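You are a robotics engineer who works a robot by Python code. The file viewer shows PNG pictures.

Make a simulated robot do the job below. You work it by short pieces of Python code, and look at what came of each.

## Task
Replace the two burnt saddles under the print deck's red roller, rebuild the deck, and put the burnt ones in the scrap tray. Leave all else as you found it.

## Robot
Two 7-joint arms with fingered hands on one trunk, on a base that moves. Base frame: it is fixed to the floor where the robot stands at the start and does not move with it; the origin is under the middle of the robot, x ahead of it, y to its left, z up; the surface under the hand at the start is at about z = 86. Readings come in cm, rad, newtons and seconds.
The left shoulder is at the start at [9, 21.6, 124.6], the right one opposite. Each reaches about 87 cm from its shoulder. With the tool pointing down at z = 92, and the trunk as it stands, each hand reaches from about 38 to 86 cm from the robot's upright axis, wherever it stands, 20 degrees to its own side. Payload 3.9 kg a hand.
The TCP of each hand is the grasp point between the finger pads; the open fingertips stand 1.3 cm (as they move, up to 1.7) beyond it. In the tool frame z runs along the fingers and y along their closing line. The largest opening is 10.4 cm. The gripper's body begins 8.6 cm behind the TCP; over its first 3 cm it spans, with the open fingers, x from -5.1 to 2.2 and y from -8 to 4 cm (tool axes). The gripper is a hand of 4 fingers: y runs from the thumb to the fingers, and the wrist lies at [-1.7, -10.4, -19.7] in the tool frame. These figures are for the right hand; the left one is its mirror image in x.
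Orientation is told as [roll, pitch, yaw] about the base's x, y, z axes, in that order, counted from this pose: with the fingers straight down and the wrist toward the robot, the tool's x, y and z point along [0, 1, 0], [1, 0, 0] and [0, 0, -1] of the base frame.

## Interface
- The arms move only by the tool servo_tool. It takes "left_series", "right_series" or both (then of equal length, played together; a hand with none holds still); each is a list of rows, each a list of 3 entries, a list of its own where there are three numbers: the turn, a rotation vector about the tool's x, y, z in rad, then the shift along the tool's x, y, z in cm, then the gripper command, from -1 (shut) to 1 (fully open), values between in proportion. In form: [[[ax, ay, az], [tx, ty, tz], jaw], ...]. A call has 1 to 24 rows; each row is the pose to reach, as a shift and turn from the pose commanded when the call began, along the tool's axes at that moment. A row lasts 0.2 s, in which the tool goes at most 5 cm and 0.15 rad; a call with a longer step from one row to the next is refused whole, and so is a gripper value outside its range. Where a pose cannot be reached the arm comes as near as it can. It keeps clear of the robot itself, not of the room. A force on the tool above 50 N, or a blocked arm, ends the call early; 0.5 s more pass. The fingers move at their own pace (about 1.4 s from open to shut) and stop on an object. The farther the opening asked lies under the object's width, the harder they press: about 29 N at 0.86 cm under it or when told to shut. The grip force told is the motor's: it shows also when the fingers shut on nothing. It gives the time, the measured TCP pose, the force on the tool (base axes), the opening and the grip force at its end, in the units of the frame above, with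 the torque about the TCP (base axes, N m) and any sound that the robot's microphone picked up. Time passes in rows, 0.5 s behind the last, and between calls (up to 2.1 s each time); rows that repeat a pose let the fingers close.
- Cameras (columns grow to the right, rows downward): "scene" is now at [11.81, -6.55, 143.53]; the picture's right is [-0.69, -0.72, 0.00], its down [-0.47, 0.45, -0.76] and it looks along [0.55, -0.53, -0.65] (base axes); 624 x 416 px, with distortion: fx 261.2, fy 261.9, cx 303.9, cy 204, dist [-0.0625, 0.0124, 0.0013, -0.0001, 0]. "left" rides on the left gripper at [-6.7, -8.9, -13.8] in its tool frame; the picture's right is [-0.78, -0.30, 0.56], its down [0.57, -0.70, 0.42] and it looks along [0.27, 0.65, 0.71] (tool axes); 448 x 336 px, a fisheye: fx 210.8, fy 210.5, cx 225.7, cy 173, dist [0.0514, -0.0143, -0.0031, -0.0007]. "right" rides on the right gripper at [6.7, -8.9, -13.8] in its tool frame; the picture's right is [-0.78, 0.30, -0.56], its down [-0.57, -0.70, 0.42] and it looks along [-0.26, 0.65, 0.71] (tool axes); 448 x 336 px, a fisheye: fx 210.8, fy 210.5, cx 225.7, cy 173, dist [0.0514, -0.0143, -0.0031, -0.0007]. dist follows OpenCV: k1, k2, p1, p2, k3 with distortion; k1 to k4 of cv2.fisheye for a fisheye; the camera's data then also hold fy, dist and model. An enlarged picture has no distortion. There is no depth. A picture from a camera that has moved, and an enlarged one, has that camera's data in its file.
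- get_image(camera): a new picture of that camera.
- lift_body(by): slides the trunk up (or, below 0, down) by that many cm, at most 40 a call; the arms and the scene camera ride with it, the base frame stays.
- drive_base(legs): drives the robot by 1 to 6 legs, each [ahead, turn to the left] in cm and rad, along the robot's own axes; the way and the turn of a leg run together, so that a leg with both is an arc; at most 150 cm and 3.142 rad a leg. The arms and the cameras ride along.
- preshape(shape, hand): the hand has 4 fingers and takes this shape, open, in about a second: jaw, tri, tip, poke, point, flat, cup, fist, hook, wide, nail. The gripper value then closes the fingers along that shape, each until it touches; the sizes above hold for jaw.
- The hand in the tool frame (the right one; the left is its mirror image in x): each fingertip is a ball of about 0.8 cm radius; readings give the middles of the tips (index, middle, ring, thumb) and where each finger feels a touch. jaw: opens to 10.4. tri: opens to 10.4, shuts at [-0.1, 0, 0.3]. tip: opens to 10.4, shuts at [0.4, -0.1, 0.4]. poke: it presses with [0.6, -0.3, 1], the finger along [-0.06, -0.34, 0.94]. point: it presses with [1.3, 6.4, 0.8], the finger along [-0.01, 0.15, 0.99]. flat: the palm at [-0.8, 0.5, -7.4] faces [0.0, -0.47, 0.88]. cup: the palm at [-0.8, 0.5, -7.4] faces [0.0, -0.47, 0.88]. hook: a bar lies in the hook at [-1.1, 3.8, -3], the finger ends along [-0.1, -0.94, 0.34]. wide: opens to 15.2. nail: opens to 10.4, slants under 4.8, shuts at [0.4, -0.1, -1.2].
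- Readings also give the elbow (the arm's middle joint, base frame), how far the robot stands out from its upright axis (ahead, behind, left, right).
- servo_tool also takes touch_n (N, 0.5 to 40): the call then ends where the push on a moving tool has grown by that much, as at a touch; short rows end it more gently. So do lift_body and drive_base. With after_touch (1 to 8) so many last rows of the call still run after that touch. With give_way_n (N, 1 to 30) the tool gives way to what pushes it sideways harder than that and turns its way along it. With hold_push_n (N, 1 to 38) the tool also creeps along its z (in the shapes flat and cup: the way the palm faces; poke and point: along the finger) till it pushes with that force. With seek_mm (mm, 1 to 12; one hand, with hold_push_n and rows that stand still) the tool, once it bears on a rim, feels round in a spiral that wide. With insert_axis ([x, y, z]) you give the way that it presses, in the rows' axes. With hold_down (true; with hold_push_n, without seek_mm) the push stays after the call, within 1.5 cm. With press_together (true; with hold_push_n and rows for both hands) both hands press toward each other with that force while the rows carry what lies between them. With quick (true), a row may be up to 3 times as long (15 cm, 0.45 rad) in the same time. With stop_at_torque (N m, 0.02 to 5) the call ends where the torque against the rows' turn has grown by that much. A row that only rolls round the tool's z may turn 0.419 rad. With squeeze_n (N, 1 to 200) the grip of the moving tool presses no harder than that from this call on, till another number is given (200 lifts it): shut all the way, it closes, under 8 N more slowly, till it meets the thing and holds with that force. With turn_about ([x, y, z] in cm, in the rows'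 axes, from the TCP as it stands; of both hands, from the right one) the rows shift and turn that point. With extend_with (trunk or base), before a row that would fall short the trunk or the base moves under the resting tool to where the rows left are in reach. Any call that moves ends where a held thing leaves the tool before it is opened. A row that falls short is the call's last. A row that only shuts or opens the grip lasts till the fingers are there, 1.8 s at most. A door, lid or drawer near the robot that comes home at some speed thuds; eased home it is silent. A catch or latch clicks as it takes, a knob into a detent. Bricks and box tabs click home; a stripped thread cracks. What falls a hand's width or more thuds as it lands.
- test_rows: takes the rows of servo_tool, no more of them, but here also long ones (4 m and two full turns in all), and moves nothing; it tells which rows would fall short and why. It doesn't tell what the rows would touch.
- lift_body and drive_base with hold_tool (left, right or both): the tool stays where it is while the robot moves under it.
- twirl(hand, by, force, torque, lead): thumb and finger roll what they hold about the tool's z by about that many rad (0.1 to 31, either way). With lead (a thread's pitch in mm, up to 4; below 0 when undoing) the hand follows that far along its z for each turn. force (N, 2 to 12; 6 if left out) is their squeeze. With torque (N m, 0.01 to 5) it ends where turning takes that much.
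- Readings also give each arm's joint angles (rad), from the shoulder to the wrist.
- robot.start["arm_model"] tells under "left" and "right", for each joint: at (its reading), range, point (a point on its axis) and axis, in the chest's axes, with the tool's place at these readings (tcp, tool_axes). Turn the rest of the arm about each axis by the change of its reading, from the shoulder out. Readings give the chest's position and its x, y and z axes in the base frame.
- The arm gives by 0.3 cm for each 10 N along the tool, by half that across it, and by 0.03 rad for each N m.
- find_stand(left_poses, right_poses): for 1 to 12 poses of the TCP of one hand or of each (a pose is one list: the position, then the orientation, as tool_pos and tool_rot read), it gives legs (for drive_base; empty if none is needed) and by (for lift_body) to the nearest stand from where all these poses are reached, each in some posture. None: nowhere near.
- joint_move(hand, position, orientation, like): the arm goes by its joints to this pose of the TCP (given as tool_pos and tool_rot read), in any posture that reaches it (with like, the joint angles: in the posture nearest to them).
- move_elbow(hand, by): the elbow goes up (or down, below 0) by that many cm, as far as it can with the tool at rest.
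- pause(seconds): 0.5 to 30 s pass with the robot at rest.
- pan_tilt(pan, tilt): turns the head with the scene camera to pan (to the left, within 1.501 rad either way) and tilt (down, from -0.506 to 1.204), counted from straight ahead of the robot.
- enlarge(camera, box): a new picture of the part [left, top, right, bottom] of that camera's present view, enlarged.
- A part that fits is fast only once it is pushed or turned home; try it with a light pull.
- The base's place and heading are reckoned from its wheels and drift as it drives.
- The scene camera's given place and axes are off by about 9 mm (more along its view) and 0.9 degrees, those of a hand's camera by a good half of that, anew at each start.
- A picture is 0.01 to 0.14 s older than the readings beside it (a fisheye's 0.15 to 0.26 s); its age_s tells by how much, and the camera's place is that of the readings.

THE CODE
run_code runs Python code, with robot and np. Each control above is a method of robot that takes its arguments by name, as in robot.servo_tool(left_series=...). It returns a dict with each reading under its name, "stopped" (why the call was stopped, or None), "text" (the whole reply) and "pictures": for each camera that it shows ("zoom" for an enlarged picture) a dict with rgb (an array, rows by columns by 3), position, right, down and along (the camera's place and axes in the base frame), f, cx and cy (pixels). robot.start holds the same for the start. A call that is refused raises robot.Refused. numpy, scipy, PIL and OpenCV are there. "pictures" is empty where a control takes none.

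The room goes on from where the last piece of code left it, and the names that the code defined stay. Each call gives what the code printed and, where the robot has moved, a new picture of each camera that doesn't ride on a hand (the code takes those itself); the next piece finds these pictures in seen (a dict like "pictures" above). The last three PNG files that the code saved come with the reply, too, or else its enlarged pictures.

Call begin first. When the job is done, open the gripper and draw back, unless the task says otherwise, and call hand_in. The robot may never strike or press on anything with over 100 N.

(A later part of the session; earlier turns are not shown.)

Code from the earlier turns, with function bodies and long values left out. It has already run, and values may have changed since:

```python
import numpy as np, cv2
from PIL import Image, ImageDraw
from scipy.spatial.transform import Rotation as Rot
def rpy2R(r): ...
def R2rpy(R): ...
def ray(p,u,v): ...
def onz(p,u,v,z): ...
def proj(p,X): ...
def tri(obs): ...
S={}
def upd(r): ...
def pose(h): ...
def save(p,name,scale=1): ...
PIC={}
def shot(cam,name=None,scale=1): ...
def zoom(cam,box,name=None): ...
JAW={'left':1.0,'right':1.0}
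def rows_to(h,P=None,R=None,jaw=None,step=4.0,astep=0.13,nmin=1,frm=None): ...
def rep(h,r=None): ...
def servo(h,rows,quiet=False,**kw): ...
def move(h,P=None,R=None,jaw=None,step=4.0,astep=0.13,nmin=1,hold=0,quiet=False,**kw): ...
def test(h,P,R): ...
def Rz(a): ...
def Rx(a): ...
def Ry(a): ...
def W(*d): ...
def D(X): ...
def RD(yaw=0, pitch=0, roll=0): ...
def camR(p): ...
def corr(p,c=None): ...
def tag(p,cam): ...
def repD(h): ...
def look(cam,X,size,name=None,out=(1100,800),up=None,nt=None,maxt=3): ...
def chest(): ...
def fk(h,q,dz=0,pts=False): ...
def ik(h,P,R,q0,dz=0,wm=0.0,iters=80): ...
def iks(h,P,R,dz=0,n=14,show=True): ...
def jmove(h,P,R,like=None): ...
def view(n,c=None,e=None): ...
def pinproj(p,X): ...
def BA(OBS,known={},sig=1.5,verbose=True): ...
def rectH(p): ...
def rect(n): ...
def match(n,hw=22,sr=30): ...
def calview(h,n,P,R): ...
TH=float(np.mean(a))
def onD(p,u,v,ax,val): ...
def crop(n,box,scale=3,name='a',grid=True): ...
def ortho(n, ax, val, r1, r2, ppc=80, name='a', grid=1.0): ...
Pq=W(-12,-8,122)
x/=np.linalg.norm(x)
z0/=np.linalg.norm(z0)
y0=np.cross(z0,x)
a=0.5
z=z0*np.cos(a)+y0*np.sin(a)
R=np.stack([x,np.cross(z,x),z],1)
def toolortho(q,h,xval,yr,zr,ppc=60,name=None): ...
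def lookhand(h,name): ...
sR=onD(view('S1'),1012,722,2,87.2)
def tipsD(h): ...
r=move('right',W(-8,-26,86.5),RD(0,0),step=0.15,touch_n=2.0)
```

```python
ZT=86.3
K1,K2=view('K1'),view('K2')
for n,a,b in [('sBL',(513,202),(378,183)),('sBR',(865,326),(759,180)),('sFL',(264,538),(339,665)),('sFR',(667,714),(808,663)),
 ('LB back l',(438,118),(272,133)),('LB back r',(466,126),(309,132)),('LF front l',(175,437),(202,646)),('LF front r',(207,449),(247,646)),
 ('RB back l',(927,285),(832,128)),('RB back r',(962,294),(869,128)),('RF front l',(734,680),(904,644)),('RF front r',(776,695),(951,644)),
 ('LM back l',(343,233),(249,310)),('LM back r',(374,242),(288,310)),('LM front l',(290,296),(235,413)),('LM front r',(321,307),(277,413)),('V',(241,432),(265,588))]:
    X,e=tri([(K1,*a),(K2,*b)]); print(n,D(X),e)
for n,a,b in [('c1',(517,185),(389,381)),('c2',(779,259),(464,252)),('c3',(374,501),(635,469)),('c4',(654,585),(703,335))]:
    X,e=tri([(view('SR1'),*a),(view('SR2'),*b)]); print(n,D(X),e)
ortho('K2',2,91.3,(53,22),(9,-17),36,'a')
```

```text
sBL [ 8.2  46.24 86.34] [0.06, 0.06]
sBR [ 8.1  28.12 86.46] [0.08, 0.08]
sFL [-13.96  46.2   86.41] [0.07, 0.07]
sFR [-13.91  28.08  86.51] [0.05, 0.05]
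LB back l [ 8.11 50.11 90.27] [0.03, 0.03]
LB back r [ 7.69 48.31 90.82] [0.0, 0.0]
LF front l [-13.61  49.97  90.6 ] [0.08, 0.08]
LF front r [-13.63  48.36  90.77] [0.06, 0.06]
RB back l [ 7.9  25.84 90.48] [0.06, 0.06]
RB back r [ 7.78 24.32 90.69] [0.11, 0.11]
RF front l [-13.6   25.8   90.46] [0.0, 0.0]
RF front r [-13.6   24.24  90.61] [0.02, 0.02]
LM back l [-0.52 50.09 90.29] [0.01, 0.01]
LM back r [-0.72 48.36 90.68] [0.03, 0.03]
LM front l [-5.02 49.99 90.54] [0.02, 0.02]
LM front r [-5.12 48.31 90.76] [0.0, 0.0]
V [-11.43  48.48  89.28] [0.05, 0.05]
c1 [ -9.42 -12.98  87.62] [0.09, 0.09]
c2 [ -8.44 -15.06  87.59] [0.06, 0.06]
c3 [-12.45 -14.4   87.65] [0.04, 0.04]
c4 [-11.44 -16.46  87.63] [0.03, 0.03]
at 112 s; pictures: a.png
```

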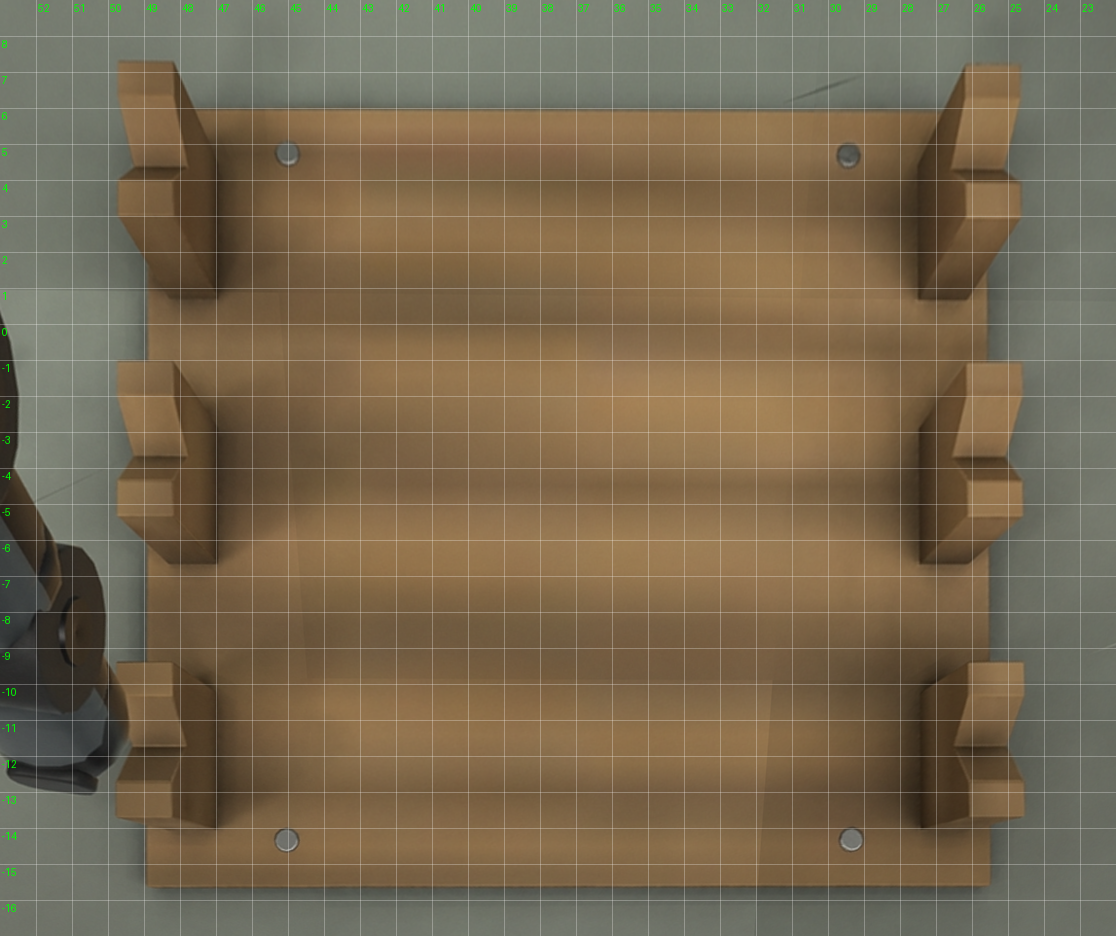

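```python
src8=r'''
AX={1:(0.0,92.62),2:(4.22,95.93),3:(8.81,99.5)}
VP=11.98
def tipgeo(h,w):
    s=1 if h=='right' else -1
    xi=np.interp(w,[1.3,2.2,3.5,5.1],[0.73,0.8,0.92,1.05])
    return np.array([s*xi,w/2+0.72,0.37]),np.array([0,-w/2-0.8,0.28])
def pinchpose(h,C,yaw,pitch=0,roll=0,w=2.2,tips=None):
    # yaw: direction thumb->index in deck frame; C: middle between the two contacts
    i,t=tipgeo(h,w) if tips is None else tips
    e=(i-t)/np.linalg.norm(i-t); zz=np.array([0,0,1.])-e*e[2]; zz/=np.linalg.norm(zz)
    Fm=np.stack([np.cross(e,zz),e,zz],1)
    R=RD(yaw,pitch,roll)@Fm.T
    mid=(i+t)/2+e*0.04
    return W(C)-R@mid,R
def jaw_for(w): return float(np.clip(w/5.2-1,-1,1))
def settle(h,P,R,n=3,tol=0.05,**kw):
    for k in range(n):
        p,r=pose(h)
        if np.linalg.norm(p-P)<tol and np.linalg.norm(Rot.from_matrix(r.T@R).as_rotvec())<0.005: break
        rr=move(h,P,R,hold=1,quiet=True,**kw)
        if rr['stopped']: print('STOP',rr['stopped']); break
    p,r=pose(h); print(h,'err',(p-P)@Rz(TH),Rot.from_matrix(r@R.T).as_rotvec()@Rz(TH)*1000,'F',np.array(S[h+'_ft_force'])@Rz(TH))
def st(h):
    T=tipsD(h); print(h,'t',S['t'],'index',T[0],'thumb',T[3],'w',S[h+'_grip_width'],'gf',S[h+'_grip_force'],'F',np.array(S[h+'_ft_force'])@Rz(TH),'touch',S.get(h+'_touch'),'stop',S['stopped'])
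def upd(r):
    for k in ('left_touch','right_touch'): S.pop(k,None)
    for k,v in r.items():
        if k not in('pictures','text'): S[k]=v
    for l in r.get('text','').split('\n'):
        if any(k in l.lower() for k in('sound','heard','click','thud','crack')): print('   !!',l)
    return r
def rep(h,r=None):
    print(h,'t',S['t'],'D',D(pose(h)[0]),'F',np.array(S[h+'_ft_force'])@Rz(TH),'w',S[h+'_grip_width'],'gf',S[h+'_grip_force'],'touch',S.get(h+'_touch'),'stop',S.get('stopped'))
    if r is not None:
        for l in r['text'].split('\n'):
            if 'short' in l.lower(): print('   |',l)
'''
exec(src8)
def chk(h,P,R,lab=''):
    q,ep,er,mg=ik(h,P,R,S[h+'_joint angles'],wm=0.3); print(lab,h,q,'err %.2f %.3f margin %.2f'%(ep,er,mg))
chk('left',*pinchpose('left',(8.81,12,102.1),0,-0.2,w=1.4),'o-cap')
chk('right',*pinchpose('right',(8.81,-12,102.1),0,-0.2,w=1.4),'o-cap')
chk('left',*pinchpose('left',(4.2,12,98.7),-np.pi/2,-0.3),'g-cap')
chk('right',*pinchpose('right',(4.2,-12,98.7),np.pi/2,-0.3),'g-cap')
chk('left',*pinchpose('left',(4.2,-12,98.7),-np.pi/2,-0.3),'g-cap R')
chk('left',*pinchpose('left',(0,12,92.1),-np.pi/2,-0.65),'sad')
chk('right',*pinchpose('right',(0,-12,92.1),np.pi/2,-0.65),'sad')
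chk('left',*pinchpose('left',(18,24,88.9),0,-0.2,w=1.4),'park')
chk('left',*pinchpose('left',(-10,12,88.9),-np.pi/2,-0.3),'park')
chk('right',*pinchpose('right',(10,-24,88.9),0,-0.2,w=1.4),'park')
chk('right',*pinchpose('right',(2,-24,88.9),np.pi/2,-0.3),'park')
for h in('left','right'):
    for c,pt in [((8.8,0,101),-0.36),((8.8,0,110),-0.36),((5.5,37,92),-0.36),((-3,37,91),-0.15),((-11.4,37,90.5),0),((-11.4,37,100),0),((0,0,92.6),0)]:
        chk(h,W(c),RD(0,pt),str(c))
```

```text
o-cap left [ 1.12  0.37 -1.12  1.61  0.3  -1.6   1.54] err 0.00 0.000 margin 0.41
o-cap right [ 0.53  1.26 -0.64  2.03  0.53 -1.14  1.25] err 0.00 0.000 margin 0.48
g-cap left [ 1.03  0.67 -1.01  1.78  1.11 -0.93 -0.25] err 0.00 0.000 margin 0.73
g-cap right [-1.07  2.54  0.36  1.55  0.48  0.71  0.77] err 0.00 0.000 margin 0.02
g-cap R left [ 1.43 -0.01 -1.23  1.04  1.11 -0.79 -0.09] err 0.00 0.000 margin 0.39
sad left [ 0.64  0.64 -1.06  1.97  0.34 -0.77 -0.14] err 0.00 0.000 margin 0.54
sad right [ 0.3   1.59 -0.88  1.85 -0.25  0.32  0.67] err 0.00 0.000 margin 0.66
park left [ 0.81  0.31 -0.86  1.21  0.02 -1.12  1.27] err 0.00 0.000 margin 0.72
park left [ 0.62  0.71 -1.11  2.15  0.59 -0.94 -0.03] err 0.00 0.000 margin 0.36
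park right [ 0.23  1.07 -0.46  1.66  0.41 -0.77  0.98] err 0.00 0.000 margin 0.85
park right [ 0.24  1.01 -0.04  1.48  1.67 -1.29 -1.46] err 0.00 0.000 margin 0.71
(8.8, 0, 101) left [ 1.17  0.07 -1.2   1.3   0.11 -1.39  1.44] err 0.00 0.000 margin 0.48
(8.8, 0, 110) left [ 1.45  0.2  -1.25  1.41  0.42 -1.46  1.5 ] err 0.00 0.000 margin 0.54
(5.5, 37, 92) left [ 0.24  0.73 -0.6   1.96 -0.03 -0.98  0.96] err 0.00 0.000 margin 0.55
(-3, 37, 91) left [ 0.21  0.98 -0.69  2.22  0.18 -1.17  1.07] err 0.00 0.000 margin 0.29
(-11.4, 37, 90.5) left [ 0.14  1.19 -0.73  2.45  0.29 -1.24  1.19] err 0.00 0.000 margin 0.07
(-11.4, 37, 100) left [ 0.27  1.38 -0.53  2.49  0.65 -1.34  1.23] err 5.32 0.118 margin 0.02
(0, 0, 92.6) left [ 1.24  0.16 -1.38  1.46  0.57 -1.45  1.59] err 0.00 0.000 margin 0.56
(8.8, 0, 101) right [ 0.49  0.86 -0.64  2.03  0.17 -1.18  1.04] err 0.00 0.000 margin 0.48
(8.8, 0, 110) right [ 0.79  1.14 -0.77  2.13  0.47 -1.24  1.19] err 0.00 0.000 margin 0.39
(5.5, 37, 92) right [ 0.94 -0.07 -1.19  1.15 -0.16 -1.33  1.49] err 0.00 0.000 margin 0.34
(-3, 37, 91) right [ 0.94  0.   -1.26  1.42  0.08 -1.56  1.52] err 0.00 0.000 margin 0.40
(-11.4, 37, 90.5) right [ 1.05  0.08 -1.4   1.66  0.38 -1.7   1.73] err 0.00 0.000 margin 0.31
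(-11.4, 37, 100) right [ 1.66  0.25 -1.53  1.85  0.97 -1.56  2.02] err 0.00 0.000 margin 0.45
(0, 0, 92.6) right [ 0.55  1.09 -0.87  2.16  0.5  -1.26  1.19] err 0.00 0.000 margin 0.35
at 112 s; pictures: none, as the robot has not moved
```

```python
src9=r'''
def sbox(X,lo,hi):
    c=(np.array(lo)+hi)/2; h=(np.array(hi)-lo)/2; q=np.abs(X-c)-h
    return np.linalg.norm(np.maximum(q,0),axis=1)+np.minimum(q.max(1),0)
def scyl(X,u,z,r,v0,v1):
    q=np.stack([np.hypot(X[:,0]-u,X[:,2]-z)-r,np.abs(X[:,1]-(v0+v1)/2)-abs(v1-v0)/2],1)
    return np.linalg.norm(np.maximum(q,0),axis=1)+np.minimum(q.max(1),0)
RR={1:2.5,2:2.8,3:3.0}; GR={1:2.55,2:2.85,3:3.0}
IN={'roll':{1,2,3},'cap':{(k,s) for k in(1,2,3) for s in(1,-1)}}
def obstacles(X):
    o={}
    for s in(1,-1):
        v0,v1=sorted([s*11.2,s*12.8])
        for n,(u0,u1,zt) in dict(p1=(-2.5,-1.25,94.22),s1=(-1.25,1.25,91.3),b1=(1.25,2.15,94.22),p2=(2.15,2.97,97.53),s2=(2.97,5.47,94.6),b2=(5.47,6.33,97.53),p3=(6.33,7.56,101.1),s3=(7.56,10.06,98.2),b3=(10.06,15,101.1)).items():
            o['frame %s%+d'%(n,s)]=sbox(X,(u0,v0,87.5),(u1,v1,zt))
        q=np.stack([np.hypot(X[:,0]-13.7,X[:,1]-12*s)-1.58,np.abs(X[:,2]-103)-0.8],1); o['nut%+d'%s]=np.linalg.norm(np.maximum(q,0),axis=1)+np.minimum(q.max(1),0)
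    o['bar']=sbox(X,(12.55,-13.42,101.08),(14.9,13.42,102.22))
    o['pan']=sbox(X,(-2.9,-9.9,87.5),(2.9,9.9,PANZ))
    o['table']=X[:,2]-ZT
    for k in IN['roll']:
        u,z=AX[k]; o['roller%d'%k]=scyl(X,u,z,RR[k],-9,9); o['shoulder%d'%k]=scyl(X,u,z,0.85,-10.7,10.7); o['gear%d'%k]=scyl(X,u,z,GR[k],-14.35,-13.5)
    for k,s in IN['cap']:
        u,z=AX[k]; o['cap%d%+d'%(k,s)]=sbox(X,(u-1.7,s*12-1.2,z-1.3),(u+1.7,s*12+1.2,z+1.6)); o['knob%d%+d'%(k,s)]=sbox(X,(u-.7,s*12-1.1,z),(u+.7,s*12+1.1,z+3.25))
    return o
PANZ=91.0
def handballs(h,w):
    i,t=tipgeo('right',w); ch={'index':[(i,.73),(i+[0.05,.85,-1.45],.8),(i+[.15,1.62,-3.95],.88),(np.array([1.2,3,-8.1]),1.)],
     'thumb':[(t,.8),(t+[0,-1.,-2.],.9),(t+[0,-1.85,-5.4],1.15),(np.array([0,-3,-9.]),1.6)],
     'mid':[(np.array([-1.1,3,-8.1]),1.),(np.array([-1.1,3.4,-3.2]),.88),(np.array([-1.1,.3,-3.15]),.82),(np.array([-1.08,-.35,-4.6]),.75)],
     'ring':[(np.array([-3.4,3,-8.1]),1.),(np.array([-3.3,3.3,-3.5]),.88),(np.array([-3.1,.2,-3.8]),.82),(np.array([-3,-.7,-5.4]),.75)]}
    X=[];r=[];nm=[]
    for n,c in ch.items():
        for (a,ra),(b,rb) in zip(c[:-1],c[1:]):
            for s in np.linspace(0,1,9): X.append(a+(b-a)*s); r.append(ra+(rb-ra)*s); nm.append(n)
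    X=np.array(X)
    if h=='left': X[:,0]*=-1
    return X,np.array(r),nm
def clear(h,P,R,w,lim=0.5):
    X,r,nm=handballs(h,w); o=obstacles(D(P+X@R.T)); out=[]
    for k,d in o.items():
        d=d-r; j=d.argmin()
        if d[j]<lim: out.append((round(float(d[j]),2),k,nm[j]))
    print('  clear',sorted(out))
'''
exec(src9)
for pt in(-0.1,-0.2,-0.3):
    P,R=pinchpose('left',(8.81,12,102.15),0,pt,w=1.4); clear('left',P,R,2.2)
for pt in(-0.2,-0.4):
  for ro in (0,-0.12,-0.2):
    P,R=pinchpose('left',(4.22,12,98.65),-np.pi/2,pt,ro); print(pt,ro); clear('left',P,R,2.7)
upd(robot.preshape(shape='tip',hand='left')); JAW['left']=jaw_for(2.3)
P,R=pinchpose('left',(8.81,12,102.15),0,-0.2,w=1.4)
move('left',W(0,30,112),R)
move('left',P+[0,0,5],R); settle('left',P+[0,0,3],R); st('left')
upd(robot.pan_tilt(pan=-0.2,tilt=0.75)); upd(robot.pause(seconds=0.5))
look('left',W(8.81,12,103.5),12,'a'); look('scene',W(8.81,12,103.5),16,'b',nt=1)
```

```text
clear [(0.02, 'nut+1', 'index'), (0.05, 'frame p3+1', 'thumb'), (0.07, 'cap3+1', 'thumb'), (0.42, 'knob3+1', 'thumb')]
  clear [(-0.15, 'frame p3+1', 'thumb'), (-0.12, 'cap3+1', 'thumb'), (0.26, 'nut+1', 'index'), (0.39, 'knob3+1', 'thumb')]
  clear [(-0.33, 'frame p3+1', 'thumb'), (-0.31, 'cap3+1', 'thumb'), (0.34, 'knob3+1', 'thumb')]
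-0.2 0
  clear [(-0.01, 'roller2', 'index'), (0.11, 'knob3+1', 'ring'), (0.29, 'knob2+1', 'index'), (0.29, 'roller3', 'ring')]
-0.2 -0.12
  clear [(0.12, 'knob3+1', 'ring'), (0.16, 'roller2', 'index'), (0.27, 'knob2+1', 'thumb'), (0.48, 'cap2+1', 'thumb')]
-0.2 -0.2
  clear [(0.15, 'knob3+1', 'ring'), (0.24, 'knob2+1', 'thumb'), (0.26, 'roller2', 'index'), (0.35, 'cap2+1', 'thumb')]
-0.4 0
  clear [(-0.02, 'roller2', 'index'), (0.29, 'knob2+1', 'index')]
-0.4 -0.12
  clear [(0.16, 'roller2', 'index'), (0.27, 'knob2+1', 'thumb'), (0.48, 'cap2+1', 'thumb')]
-0.4 -0.2
  clear [(0.24, 'knob2+1', 'thumb'), (0.26, 'roller2', 'index'), (0.35, 'cap2+1', 'thumb')]
left t 115.0 D [  0.05  29.99 111.84] F [-0.1   0.39  0.  ] w 2.21 gf 0.1 touch None stop None
left t 116.8 D [  8.47  12.32 107.73] F [0.09 0.44 0.3 ] w 2.29 gf 0.0 touch None stop None
left err [ 0.19 -0.04  0.04] [ 2.52 -4.77  3.77] F [-0.38 -0.51  0.3 ]
left t 119.6 index [ 10.78  11.97 105.58] thumb [  7.05  11.83 104.71] w 2.29 gf 0.0 F [-0.38 -0.51  0.3 ] touch None stop None
a cam at [ -0.85   3.8  117.67] dist 19.0 tiles 3 px/cm 78
b cam at [-41.51  15.64 142.91] dist 64.0 tiles 1 px/cm 30
at 121 s; pictures: scene, a.png, b.png
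```

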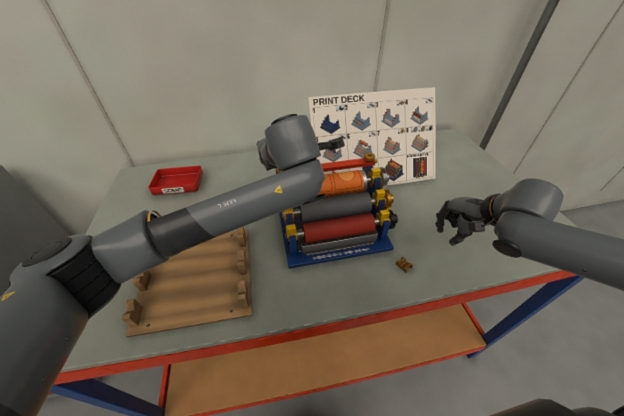

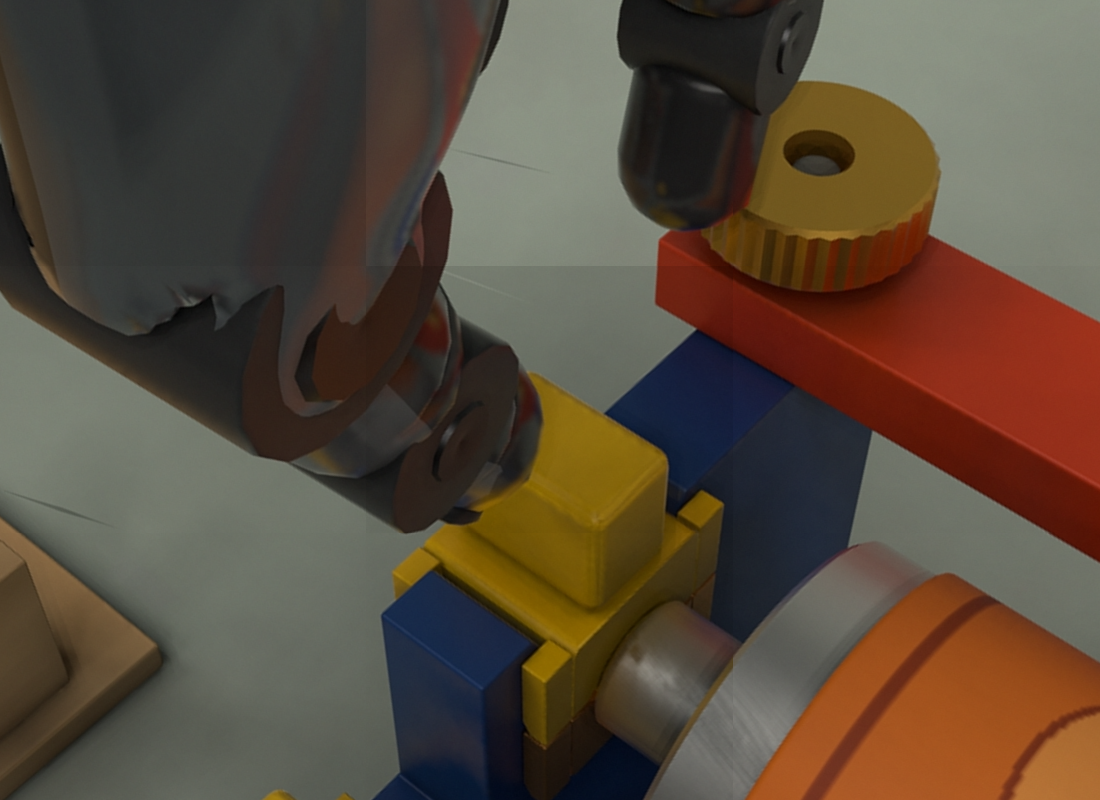

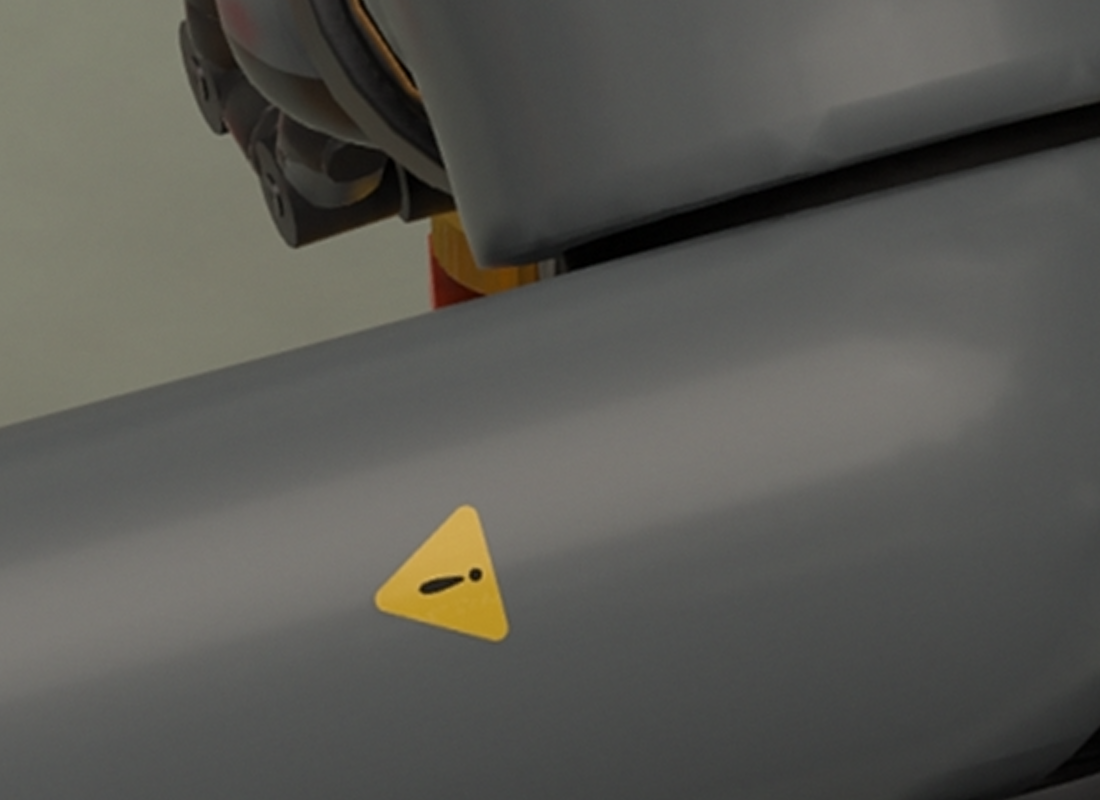

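```python
def nudge(h,d,rv=(0,0,0),n=1,hold=1,jaw=None,quiet=True,**kw):
    p,R=pose(h); dl=R.T@(Rz(TH)@np.array(d,float)); rl=R.T@(Rz(TH)@np.array(rv,float)); j=JAW[h] if jaw is None else jaw
    rows=[[(rl*i/n).tolist(),(dl*i/n).tolist(),float(j)] for i in range(1,n+1)]
    return servo(h,rows+[rows[-1]]*hold,quiet=quiet,**kw)
c=np.zeros(3); p0=D(pose('left')[0])
for d in [(0,0,0),(0,0,0),(-.1,0,0),(-.1,0,0),(-.1,0,0),(-.1,0,0),(.1,0,0),(.1,0,0),(.1,0,0),(0,.1,0),(0,.1,0),(0,.1,0),(0,-.1,0),(0,-.1,0),(0,-.1,0),(0,0,.1),(0,0,.1),(0,0,-.1),(0,0,-.1)]:
    nudge('left',d); c+=d; print(c,D(pose('left')[0])-p0,D(pose('left')[0])-p0-c,S['left_joint angles'])
save(PIC['a'],'a.png',0.3)
```

```text
[0. 0. 0.] [0. 0. 0.] [0. 0. 0.] [1.197, 0.408, -1.121, 1.642, 0.379, -1.632, 1.55]
[0. 0. 0.] [0. 0. 0.] [0. 0. 0.] [1.197, 0.408, -1.121, 1.642, 0.379, -1.632, 1.55]
[-0.1  0.   0. ] [-0.1   0.18 -0.05] [ 0.    0.18 -0.05] [1.196, 0.408, -1.121, 1.646, 0.379, -1.634, 1.55]
[-0.2  0.   0. ] [-0.33  0.03  0.04] [-0.13  0.03  0.04] [1.194, 0.41, -1.121, 1.649, 0.377, -1.635, 1.552]
[-0.3  0.   0. ] [-0.33  0.04 -0.02] [-0.03  0.04 -0.02] [1.194, 0.41, -1.121, 1.653, 0.377, -1.637, 1.553]
[-0.4  0.   0. ] [-0.44 -0.02  0.  ] [-0.04 -0.02  0.  ] [1.192, 0.412, -1.121, 1.656, 0.375, -1.639, 1.553]
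[-0.3  0.   0. ] [-0.28  0.05  0.14] [0.02 0.05 0.14] [1.194, 0.41, -1.121, 1.651, 0.377, -1.639, 1.552]
[-0.2  0.   0. ] [-0.3   0.04  0.14] [-0.1   0.04  0.14] [1.194, 0.41, -1.121, 1.651, 0.377, -1.639, 1.552]
[-0.1  0.   0. ] [-0.11  0.   -0.1 ] [-0.01  0.   -0.1 ] [1.194, 0.41, -1.119, 1.646, 0.377, -1.634, 1.55]
[-0.1  0.1  0. ] [-0.08  0.06 -0.14] [ 0.02 -0.04 -0.14] [1.194, 0.412, -1.119, 1.648, 0.377, -1.632, 1.548]
[-0.1  0.2  0. ] [-0.28  0.3   0.  ] [-0.18  0.1   0.  ] [1.19, 0.415, -1.119, 1.653, 0.375, -1.634, 1.55]
[-0.1  0.3  0. ] [-0.12  0.37 -0.27] [-0.02  0.07 -0.27] [1.189, 0.417, -1.117, 1.655, 0.375, -1.634, 1.548]
[-0.1  0.2  0. ] [-0.23  0.27 -0.07] [-0.13  0.07 -0.07] [1.192, 0.414, -1.117, 1.651, 0.377, -1.635, 1.548]
[-0.1  0.1  0. ] [-0.27  0.03 -0.09] [-0.17 -0.07 -0.09] [1.206, 0.421, -1.133, 1.651, 0.393, -1.628, 1.562]
[-0.1  0.   0. ] [-0.19  0.    0.07] [-0.09  0.    0.07] [1.208, 0.417, -1.133, 1.648, 0.393, -1.63, 1.562]
[-0.1  0.   0.1] [-0.26  0.01  0.03] [-0.16  0.01 -0.07] [1.21, 0.417, -1.133, 1.648, 0.393, -1.63, 1.562]
[-0.1  0.   0.2] [-0.03  0.12  0.14] [ 0.07  0.12 -0.06] [1.21, 0.419, -1.131, 1.648, 0.394, -1.63, 1.56]
[-0.1  0.   0.1] [-0.13  0.08  0.03] [-0.03  0.08 -0.07] [1.208, 0.419, -1.131, 1.651, 0.393, -1.632, 1.56]
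[-0.1  0.   0. ] [-0.26  0.05  0.  ] [-0.16  0.05  0.  ] [1.206, 0.417, -1.133, 1.649, 0.391, -1.63, 1.562]
at 132 s; pictures: scene, a.png
```

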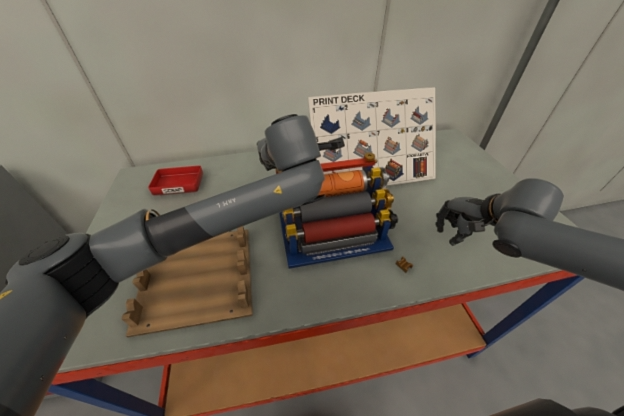

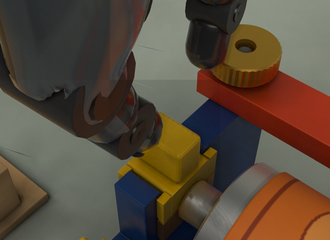

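```python
src10=r'''
def rawpose(h): return np.array(S[h+'_tool_pos'],float), rpy2R(S[h+'_tool_rot'])
EST={}
def reset_est(h): P,R=rawpose(h); EST[h]=[P,R,0.07**2,0.003**2]
def pose(h): return EST[h][0].copy(),EST[h][1].copy()
def fuse(h):
    P,R,vp,vr=EST[h]; p,r=rawpose(h); e=Rot.from_matrix(r@R.T).as_rotvec()
    if np.linalg.norm(p-P)>0.4+3*np.sqrt(vp) or np.linalg.norm(e)>0.02+3*np.sqrt(vr):
        print('  (est reset',h,(p-P)@Rz(TH),e@Rz(TH)*1000,')'); reset_est(h); return
    k=vp/(vp+0.07**2); kr=vr/(vr+0.003**2)
    EST[h]=[P+k*(p-P),Rot.from_rotvec(kr*e).as_matrix()@R,vp*(1-k),vr*(1-kr)]
def servo(h,rows,quiet=False,**kw):
    old=S[h+'_tool_pos']
    r=upd(robot.servo_tool(**{h+'_series':rows},**kw)); JAW[h]=rows[-1][2]
    if r['stopped'] or 'fell short' in r['text'] or any(k in kw for k in('hold_push_n','give_way_n','turn_about')): reset_est(h)
    else:
        P,R,vp,vr=EST[h]; rv,d=np.array(rows[-1][0]),np.array(rows[-1][1])
        EST[h]=[P+R@d,R@Rot.from_rotvec(rv).as_matrix(),vp+(0.004*np.linalg.norm(d))**2+(0.1*np.linalg.norm(rv))**2+0.012**2,vr+(0.005*np.linalg.norm(rv))**2+(0.00005*np.linalg.norm(d))**2+0.0003**2]
        if old!=S[h+'_tool_pos']: fuse(h)
    if not quiet or r['stopped']: rep(h,r)
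    return r
def jmove(h,P,R,like=None):
    kw={} if like is None else dict(like=[float(x) for x in like])
    r=upd(robot.joint_move(hand=h,position=[float(x) for x in P],orientation=[float(x) for x in R2rpy(R)],**kw)); reset_est(h); rep(h,r); repD(h); return r
def tag(p,cam):
    p['cam']=cam; p['rawR']=camR(p); p['rawP']=np.array(p['position'],float); p['virt']=np.eye(3)
    return p
def refit(q):
    # replace noisy reading by filtered pose for hand cameras
    h=q['cam']
    if h=='scene': return q
    p,r=rawpose(h); P,R=pose(h); dR=R@r.T
    q['rawP']=P+dR@(q['rawP']-p); q['rawR']=dR@q['rawR']; q['est']=(P,R)
    return corr(q)
def boxedges(lo,hi):
    c=[np.array([x,y,z]) for x in(lo[0],hi[0]) for y in(lo[1],hi[1]) for z in(lo[2],hi[2])]
    return [(c[i],c[j]) for i in range(8) for j in range(i+1,8) if bin(i^j).count('1')==1]
def postedges(k,s):
    u,z=AX[k]; zt=z+1.6; f={1:-2.5,2:2.15,3:6.33}[k]; b={1:2.15,2:6.33,3:12.55}[k]; E=[]
    for u0,u1 in((f,u-1.45),(u+1.45,b)):
        c=[np.array([a,s*VP+v,zt]) for a,v in((u0,-.8),(u1,-.8),(u1,.8),(u0,.8))]; E+=[(c[i],c[(i+1)%4]) for i in range(4)]
    for v in(-.8,.8): E.append((np.array([f,s*VP+v,zt]),np.array([f,s*VP+v,zt-2.5])))
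    return E
def partedges(c,hgt=1.5,yaw=0,knob=True):
    # c: centre of the bottom face
    pts=[(-1.7,-1.2),(1.7,-1.2),(1.7,-.86),(1.2,-.86),(1.2,.86),(1.7,.86),(1.7,1.2),(-1.7,1.2),(-1.7,.86),(-1.2,.86),(-1.2,-.86),(-1.7,-.86)]
    E=[(np.array([*pts[i],hgt]),np.array([*pts[(i+1)%12],hgt])) for i in range(12)]
    E+=[(np.array([a,b,0]),np.array([a,b,hgt])) for a in(-1.7,1.7) for b in(-1.2,1.2)]
    E+=[(np.array([-1.7,b,0]),np.array([1.7,b,0])) for b in(-1.2,1.2)]
    if knob: E+=boxedges((-.7,-1.1,hgt),(.7,1.1,hgt+1.65))
    Rm=Rz(yaw) if np.isscalar(yaw) else yaw
    return [(Rm@a+c,Rm@b+c) for a,b in E]
def overlay(q,E,name,E2=(),tips=None):
    im=Image.fromarray(q['rgb']); dr=ImageDraw.Draw(im)
    for EE,col in((E,(0,255,0)),(E2,(255,0,255))):
        for a,b in EE:
            uv=pinproj(q,W(np.array([a,b]))); dr.line(uv.ravel().tolist(),fill=col)
    if tips:
        for t,r in zip(tipsD(tips)[[0,3]],(.73,.8)):
            uv=pinproj(q,W(t))[0]; rr=r*q['f']/np.linalg.norm(W(t)-q['position']); dr.ellipse([uv[0]-rr,uv[1]-rr,uv[0]+rr,uv[1]+rr],outline=(255,0,0))
    im.save(name+'.png')
def see(cam,c,size,name,E=(),E2=(),tips=None,nt=None,maxt=2,up=None):
    q=refit(look(cam,W(c),size,None,nt=nt,maxt=maxt,up=up)); PIC[name]=q; overlay(q,E,name,E2,tips); return q
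def goto(h,P,R,n=2,**kw):
    r=move(h,P,R,hold=1,quiet=True,**kw)
    for k in range(n):
        if r['stopped']: break
        if np.linalg.norm(pose(h)[0]-P)<0.03: break
        r=move(h,P,R,hold=1,quiet=True,**{k_:v for k_,v in kw.items() if k_!='jaw'})
    return r
'''
exec(src10)
reset_est('left'); reset_est('right')
P,R=pinchpose('left',(8.78,VP,102.27),0,-0.13,w=1.4); clear('left',P,R,2.0)
goto('left',P+[0,0,3],R,jaw=jaw_for(2.0)); goto('left',P+[0,0,2.2],R); st('left')
see('left',(8.81,12,102.5),10,'a',postedges(3,1),partedges(np.array([8.81,VP,99.6])),tips='left')
```

```text
clear [(0.12, 'frame p3+1', 'thumb'), (0.14, 'cap3+1', 'thumb'), (0.23, 'nut+1', 'index'), (0.29, 'knob3+1', 'index')]
left t 133.6 index [ 10.49  12.02 104.68] thumb [  6.91  11.84 104.24] w 2.19 gf 0.1 F [-0.2   0.36 -0.1 ] touch None stop None
at 134 s; pictures: scene, a.png
```

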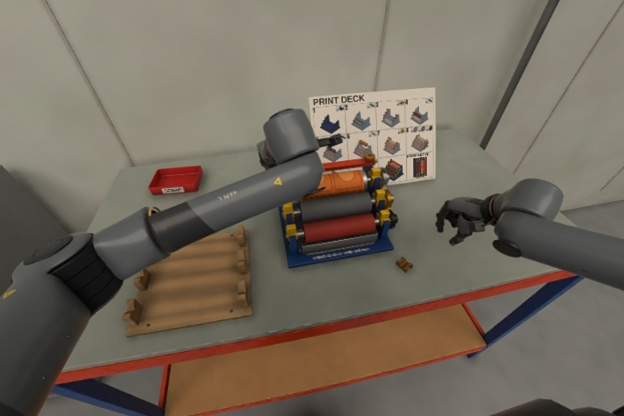

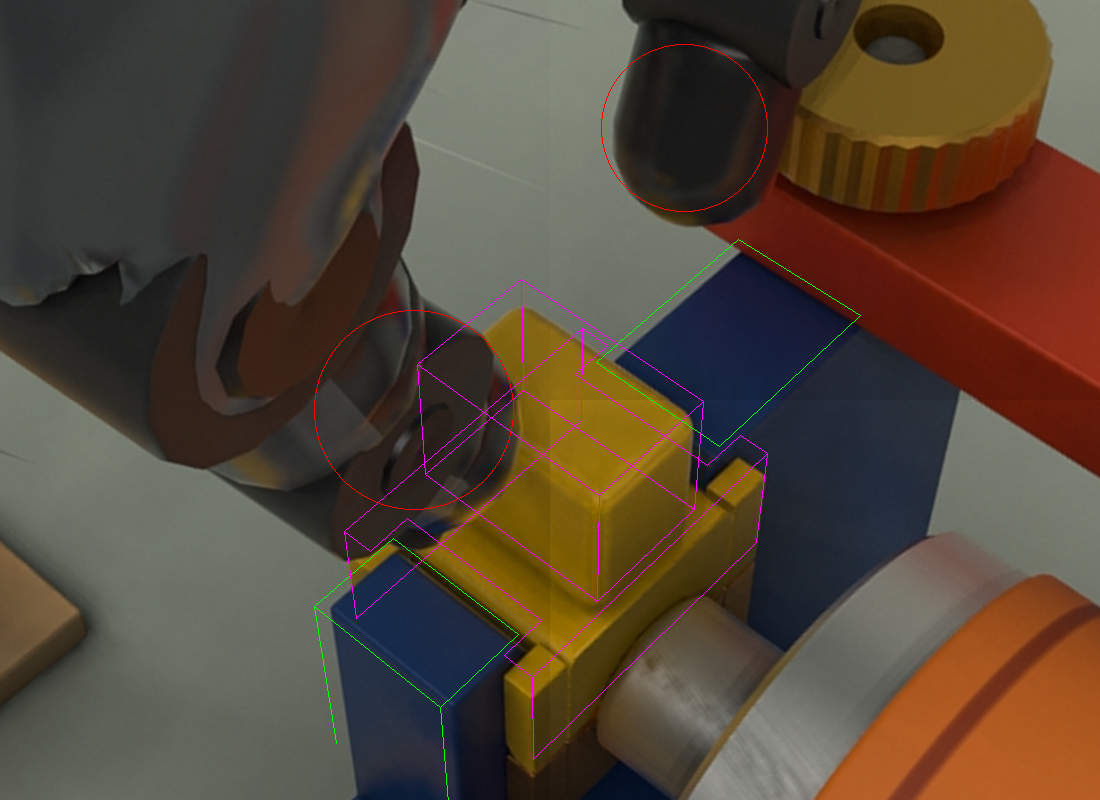

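```python
def grip(h,n,rows=4,jaw=-1):
    r=servo(h,[[[0,0,0],[0,0,0],jaw]]*rows,quiet=True,squeeze_n=n); st(h); return r
move('left',P,R,step=0.25,hold=1,touch_n=2.5); st('left')
if not S['stopped']:
    r=grip('left',6); print(S['left_fingertips'])
see('left',(8.81,12,102),10,'a',postedges(3,1),tips='left')
```

```text
left t 136.0 D [  8.63  12.34 102.61] F [-0.58 -0.57  1.4 ] w 2.2 gf 0.1 touch [None, None, None, [-0.42, -2.2, 1.31]] stop None
left t 136.0 index [ 10.46  12.03 102.51] thumb [  6.87  11.84 102.14] w 2.2 gf 0.1 F [-0.58 -0.57  1.4 ] touch [None, None, None, [-0.42, -2.2, 1.31]] stop None
left t 137.8 index [ 10.08  11.85 102.42] thumb [  7.43  12.02 102.32] w 1.21 gf 5.7 F [ 0.39 -0.31 -0.3 ] touch [[-0.55, 0.55, 0.27], None, None, [-0.17, -0.79, 0.46]] stop None
[[-0.83, 1.21, 0.42], [1.14, -0.36, -5.68], [3.01, -0.55, -6.27], [-0.01, -1.3, 0.1]]
at 138 s; pictures: scene, a.png
```

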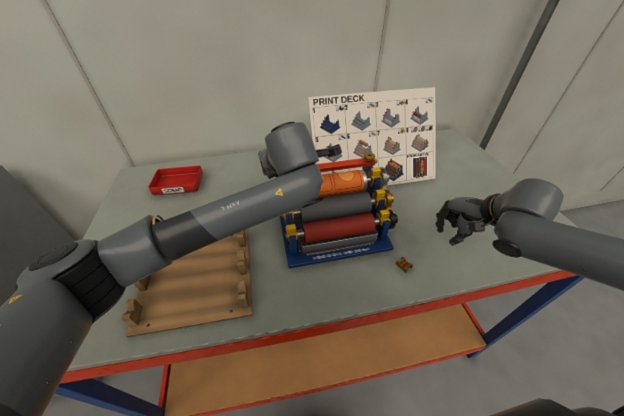

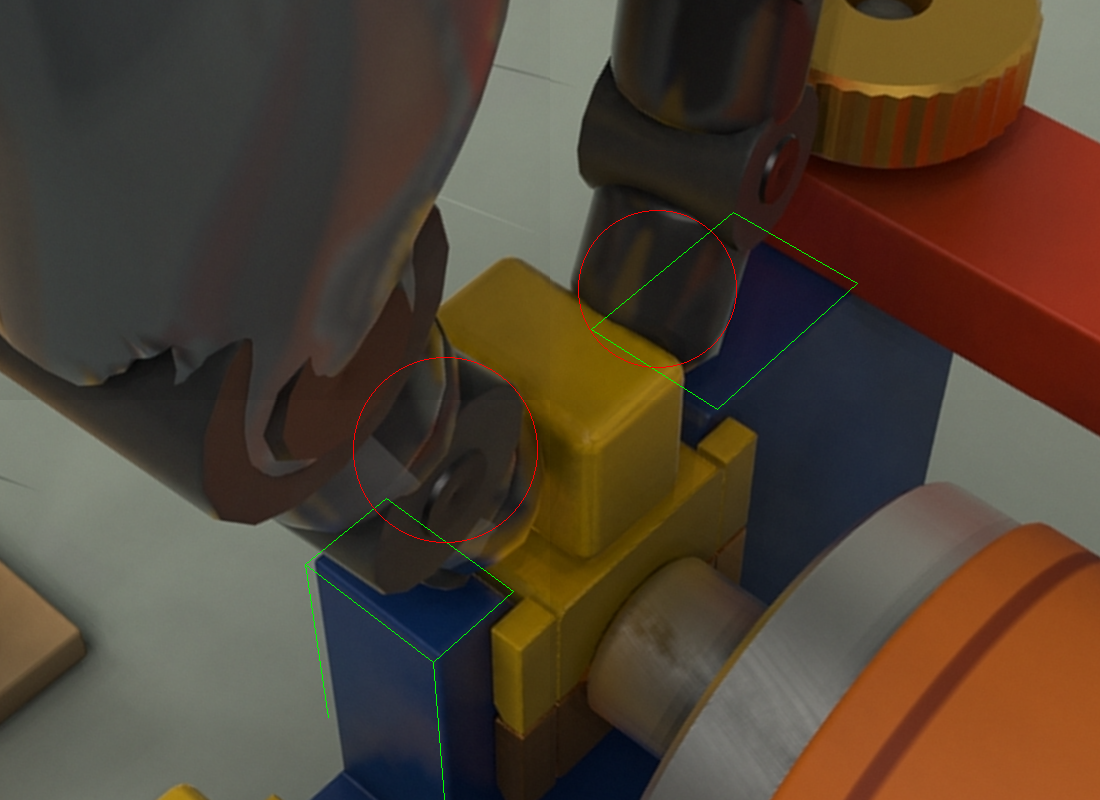

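```python
GRASP={}
GRASP[(3,1)]=dict(pose=pose('left'),tips=S['left_fingertips'])
nudge('left',(0,0,1.0),n=5,touch_n=4); st('left')
if not S['stopped']: nudge('left',(0,0,1.5),n=5,touch_n=4); st('left')
see('left',(8.81,12,102.8),10,'a',postedges(3,1),tips='left')
```

```text
left t 139.0 D [  8.67  12.34 102.81] F [ 0.25 -0.55 -0.7 ] w 1.22 gf 6.4 touch [[-0.56, 0.61, 0.34], None, None, [-0.24, -0.72, 0.32]] stop stopped in row 3 (left hand): the force on the tool changed by as much as was asked; the commanded pose now lies on the row's line, as far along as the tool got
left t 139.0 index [ 10.09  11.84 102.61] thumb [  7.45  11.96 102.26] w 1.22 gf 6.4 F [ 0.25 -0.55 -0.7 ] touch [[-0.56, 0.61, 0.34], None, None, [-0.24, -0.72, 0.32]] stop stopped in row 3 (left hand): the force on the tool changed by as much as was asked; the commanded pose now lies on the row's line, as far along as the tool got
at 139 s; pictures: scene, a.png
```

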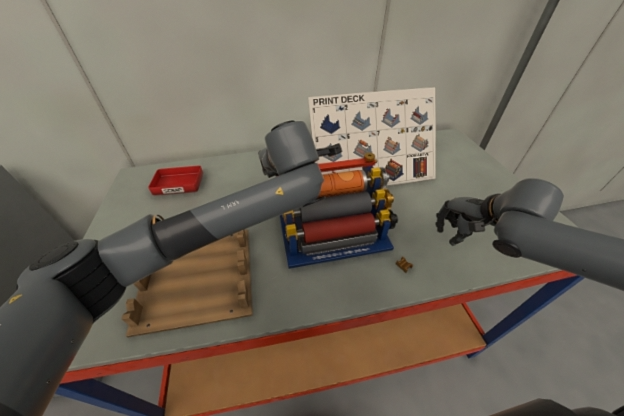

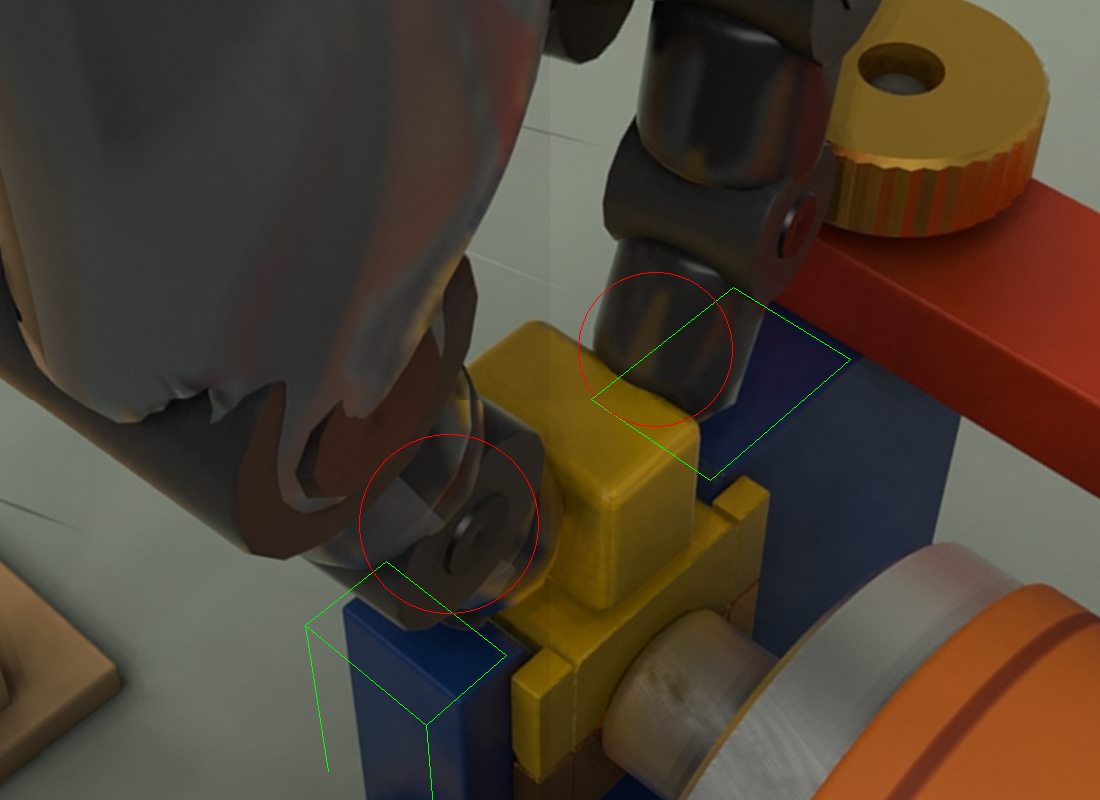

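```python
r=robot.get_image(camera='left'); print([k for k in r]); print(r['text'][:600])
def force(h,s=1.0):
    old=S[h+'_tool_pos']; upd(robot.pause(seconds=s))
    return np.array(S[h+'_ft_force'])@Rz(TH)
print(force('left'),D(rawpose('left')[0]),D(pose('left')[0]))
reset_est('left')
grip('left',14)
for i in range(8):
    nudge('left',(0,0,0.1),hold=3); F=np.array(S['left_ft_force'])@Rz(TH); print(D(rawpose('left')[0]),F,S['left_grip_width'],S['left_grip_force'],S['left_fingertips'][0],S['left_fingertips'][3],S.get('left_touch'))
    if F[2]<-13 or S['stopped']: break
see('left',(8.81,12,102.8),10,'a',postedges(3,1),tips='left')
```

```text
['stopped', 'text', 'taken', 'pictures']
taken
[-0.01  0.41  0.4 ] [  8.67  12.33 102.81] [  8.67  12.34 102.81]
left t 140.9 index [  9.97  11.79 102.69] thumb [  7.45  12.02 102.44] w 1.21 gf 13.7 F [-0.46  0.19 -1.3 ] touch [[-0.74, 0.6, 0.32], None, None, [-0.04, -0.7, 0.36]] stop None
[  8.67  12.31 102.79] [-0.61 -0.06 -1.8 ] 1.19 13.6 [-0.83, 1.1, 0.31] [0.17, -1.26, 0.2] [[-0.71, 0.65, 0.27], None, None, [-0.06, -0.64, 0.28]]
   !! heard: pop
[  8.72  12.26 102.81] [-1.62 -0.53 -0.4 ] 1.18 13.7 [-0.83, 1.1, 0.31] [0.17, -1.26, 0.2] [[-0.57, 0.64, 0.37], None, None, [-0.16, -0.64, 0.26]]
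[  8.61  12.23 102.9 ] [-0.21 -0.78 -0.8 ] 1.18 14.6 [-0.83, 1.1, 0.31] [0.17, -1.26, 0.2] [[-0.67, 0.63, 0.3], None, None, [-0.09, -0.76, 0.36]]
[  8.72  12.39 103.17] [ 0.17  0.15 -0.6 ] 1.19 14.0 [-0.83, 1.1, 0.31] [0.03, -1.35, 0.17] [[-0.66, 0.57, 0.34], None, None, [-0.16, -0.79, 0.25]]
[  8.6   12.44 103.1 ] [ 0.22 -0.05 -0.2 ] 1.19 14.0 [-0.83, 1.1, 0.31] [0.03, -1.35, 0.17] [[-0.67, 0.65, 0.31], None, None, [-0.15, -0.72, 0.25]]
[  8.54  12.38 103.36] [-0.86  0.91 -0.6 ] 1.19 14.0 [-0.83, 1.1, 0.31] [0.03, -1.35, 0.17] [[-0.57, 0.68, 0.3], None, None, [-0.1, -0.67, 0.29]]
[  8.6   12.33 103.37] [-1.26  0.08 -1.3 ] 1.19 13.7 [-0.83, 1.1, 0.31] [0.03, -1.35, 0.17] [[-0.56, 0.62, 0.31], None, None, [-0.07, -0.69, 0.29]]
[  8.68  12.38 103.52] [-0.41 -0.01 -0.4 ] 1.19 14.2 [-0.83, 1.1, 0.31] [0.03, -1.35, 0.17] [[-0.59, 0.58, 0.3], None, None, [-0.19, -0.71, 0.28]]
at 148 s; pictures: scene, a.png
```

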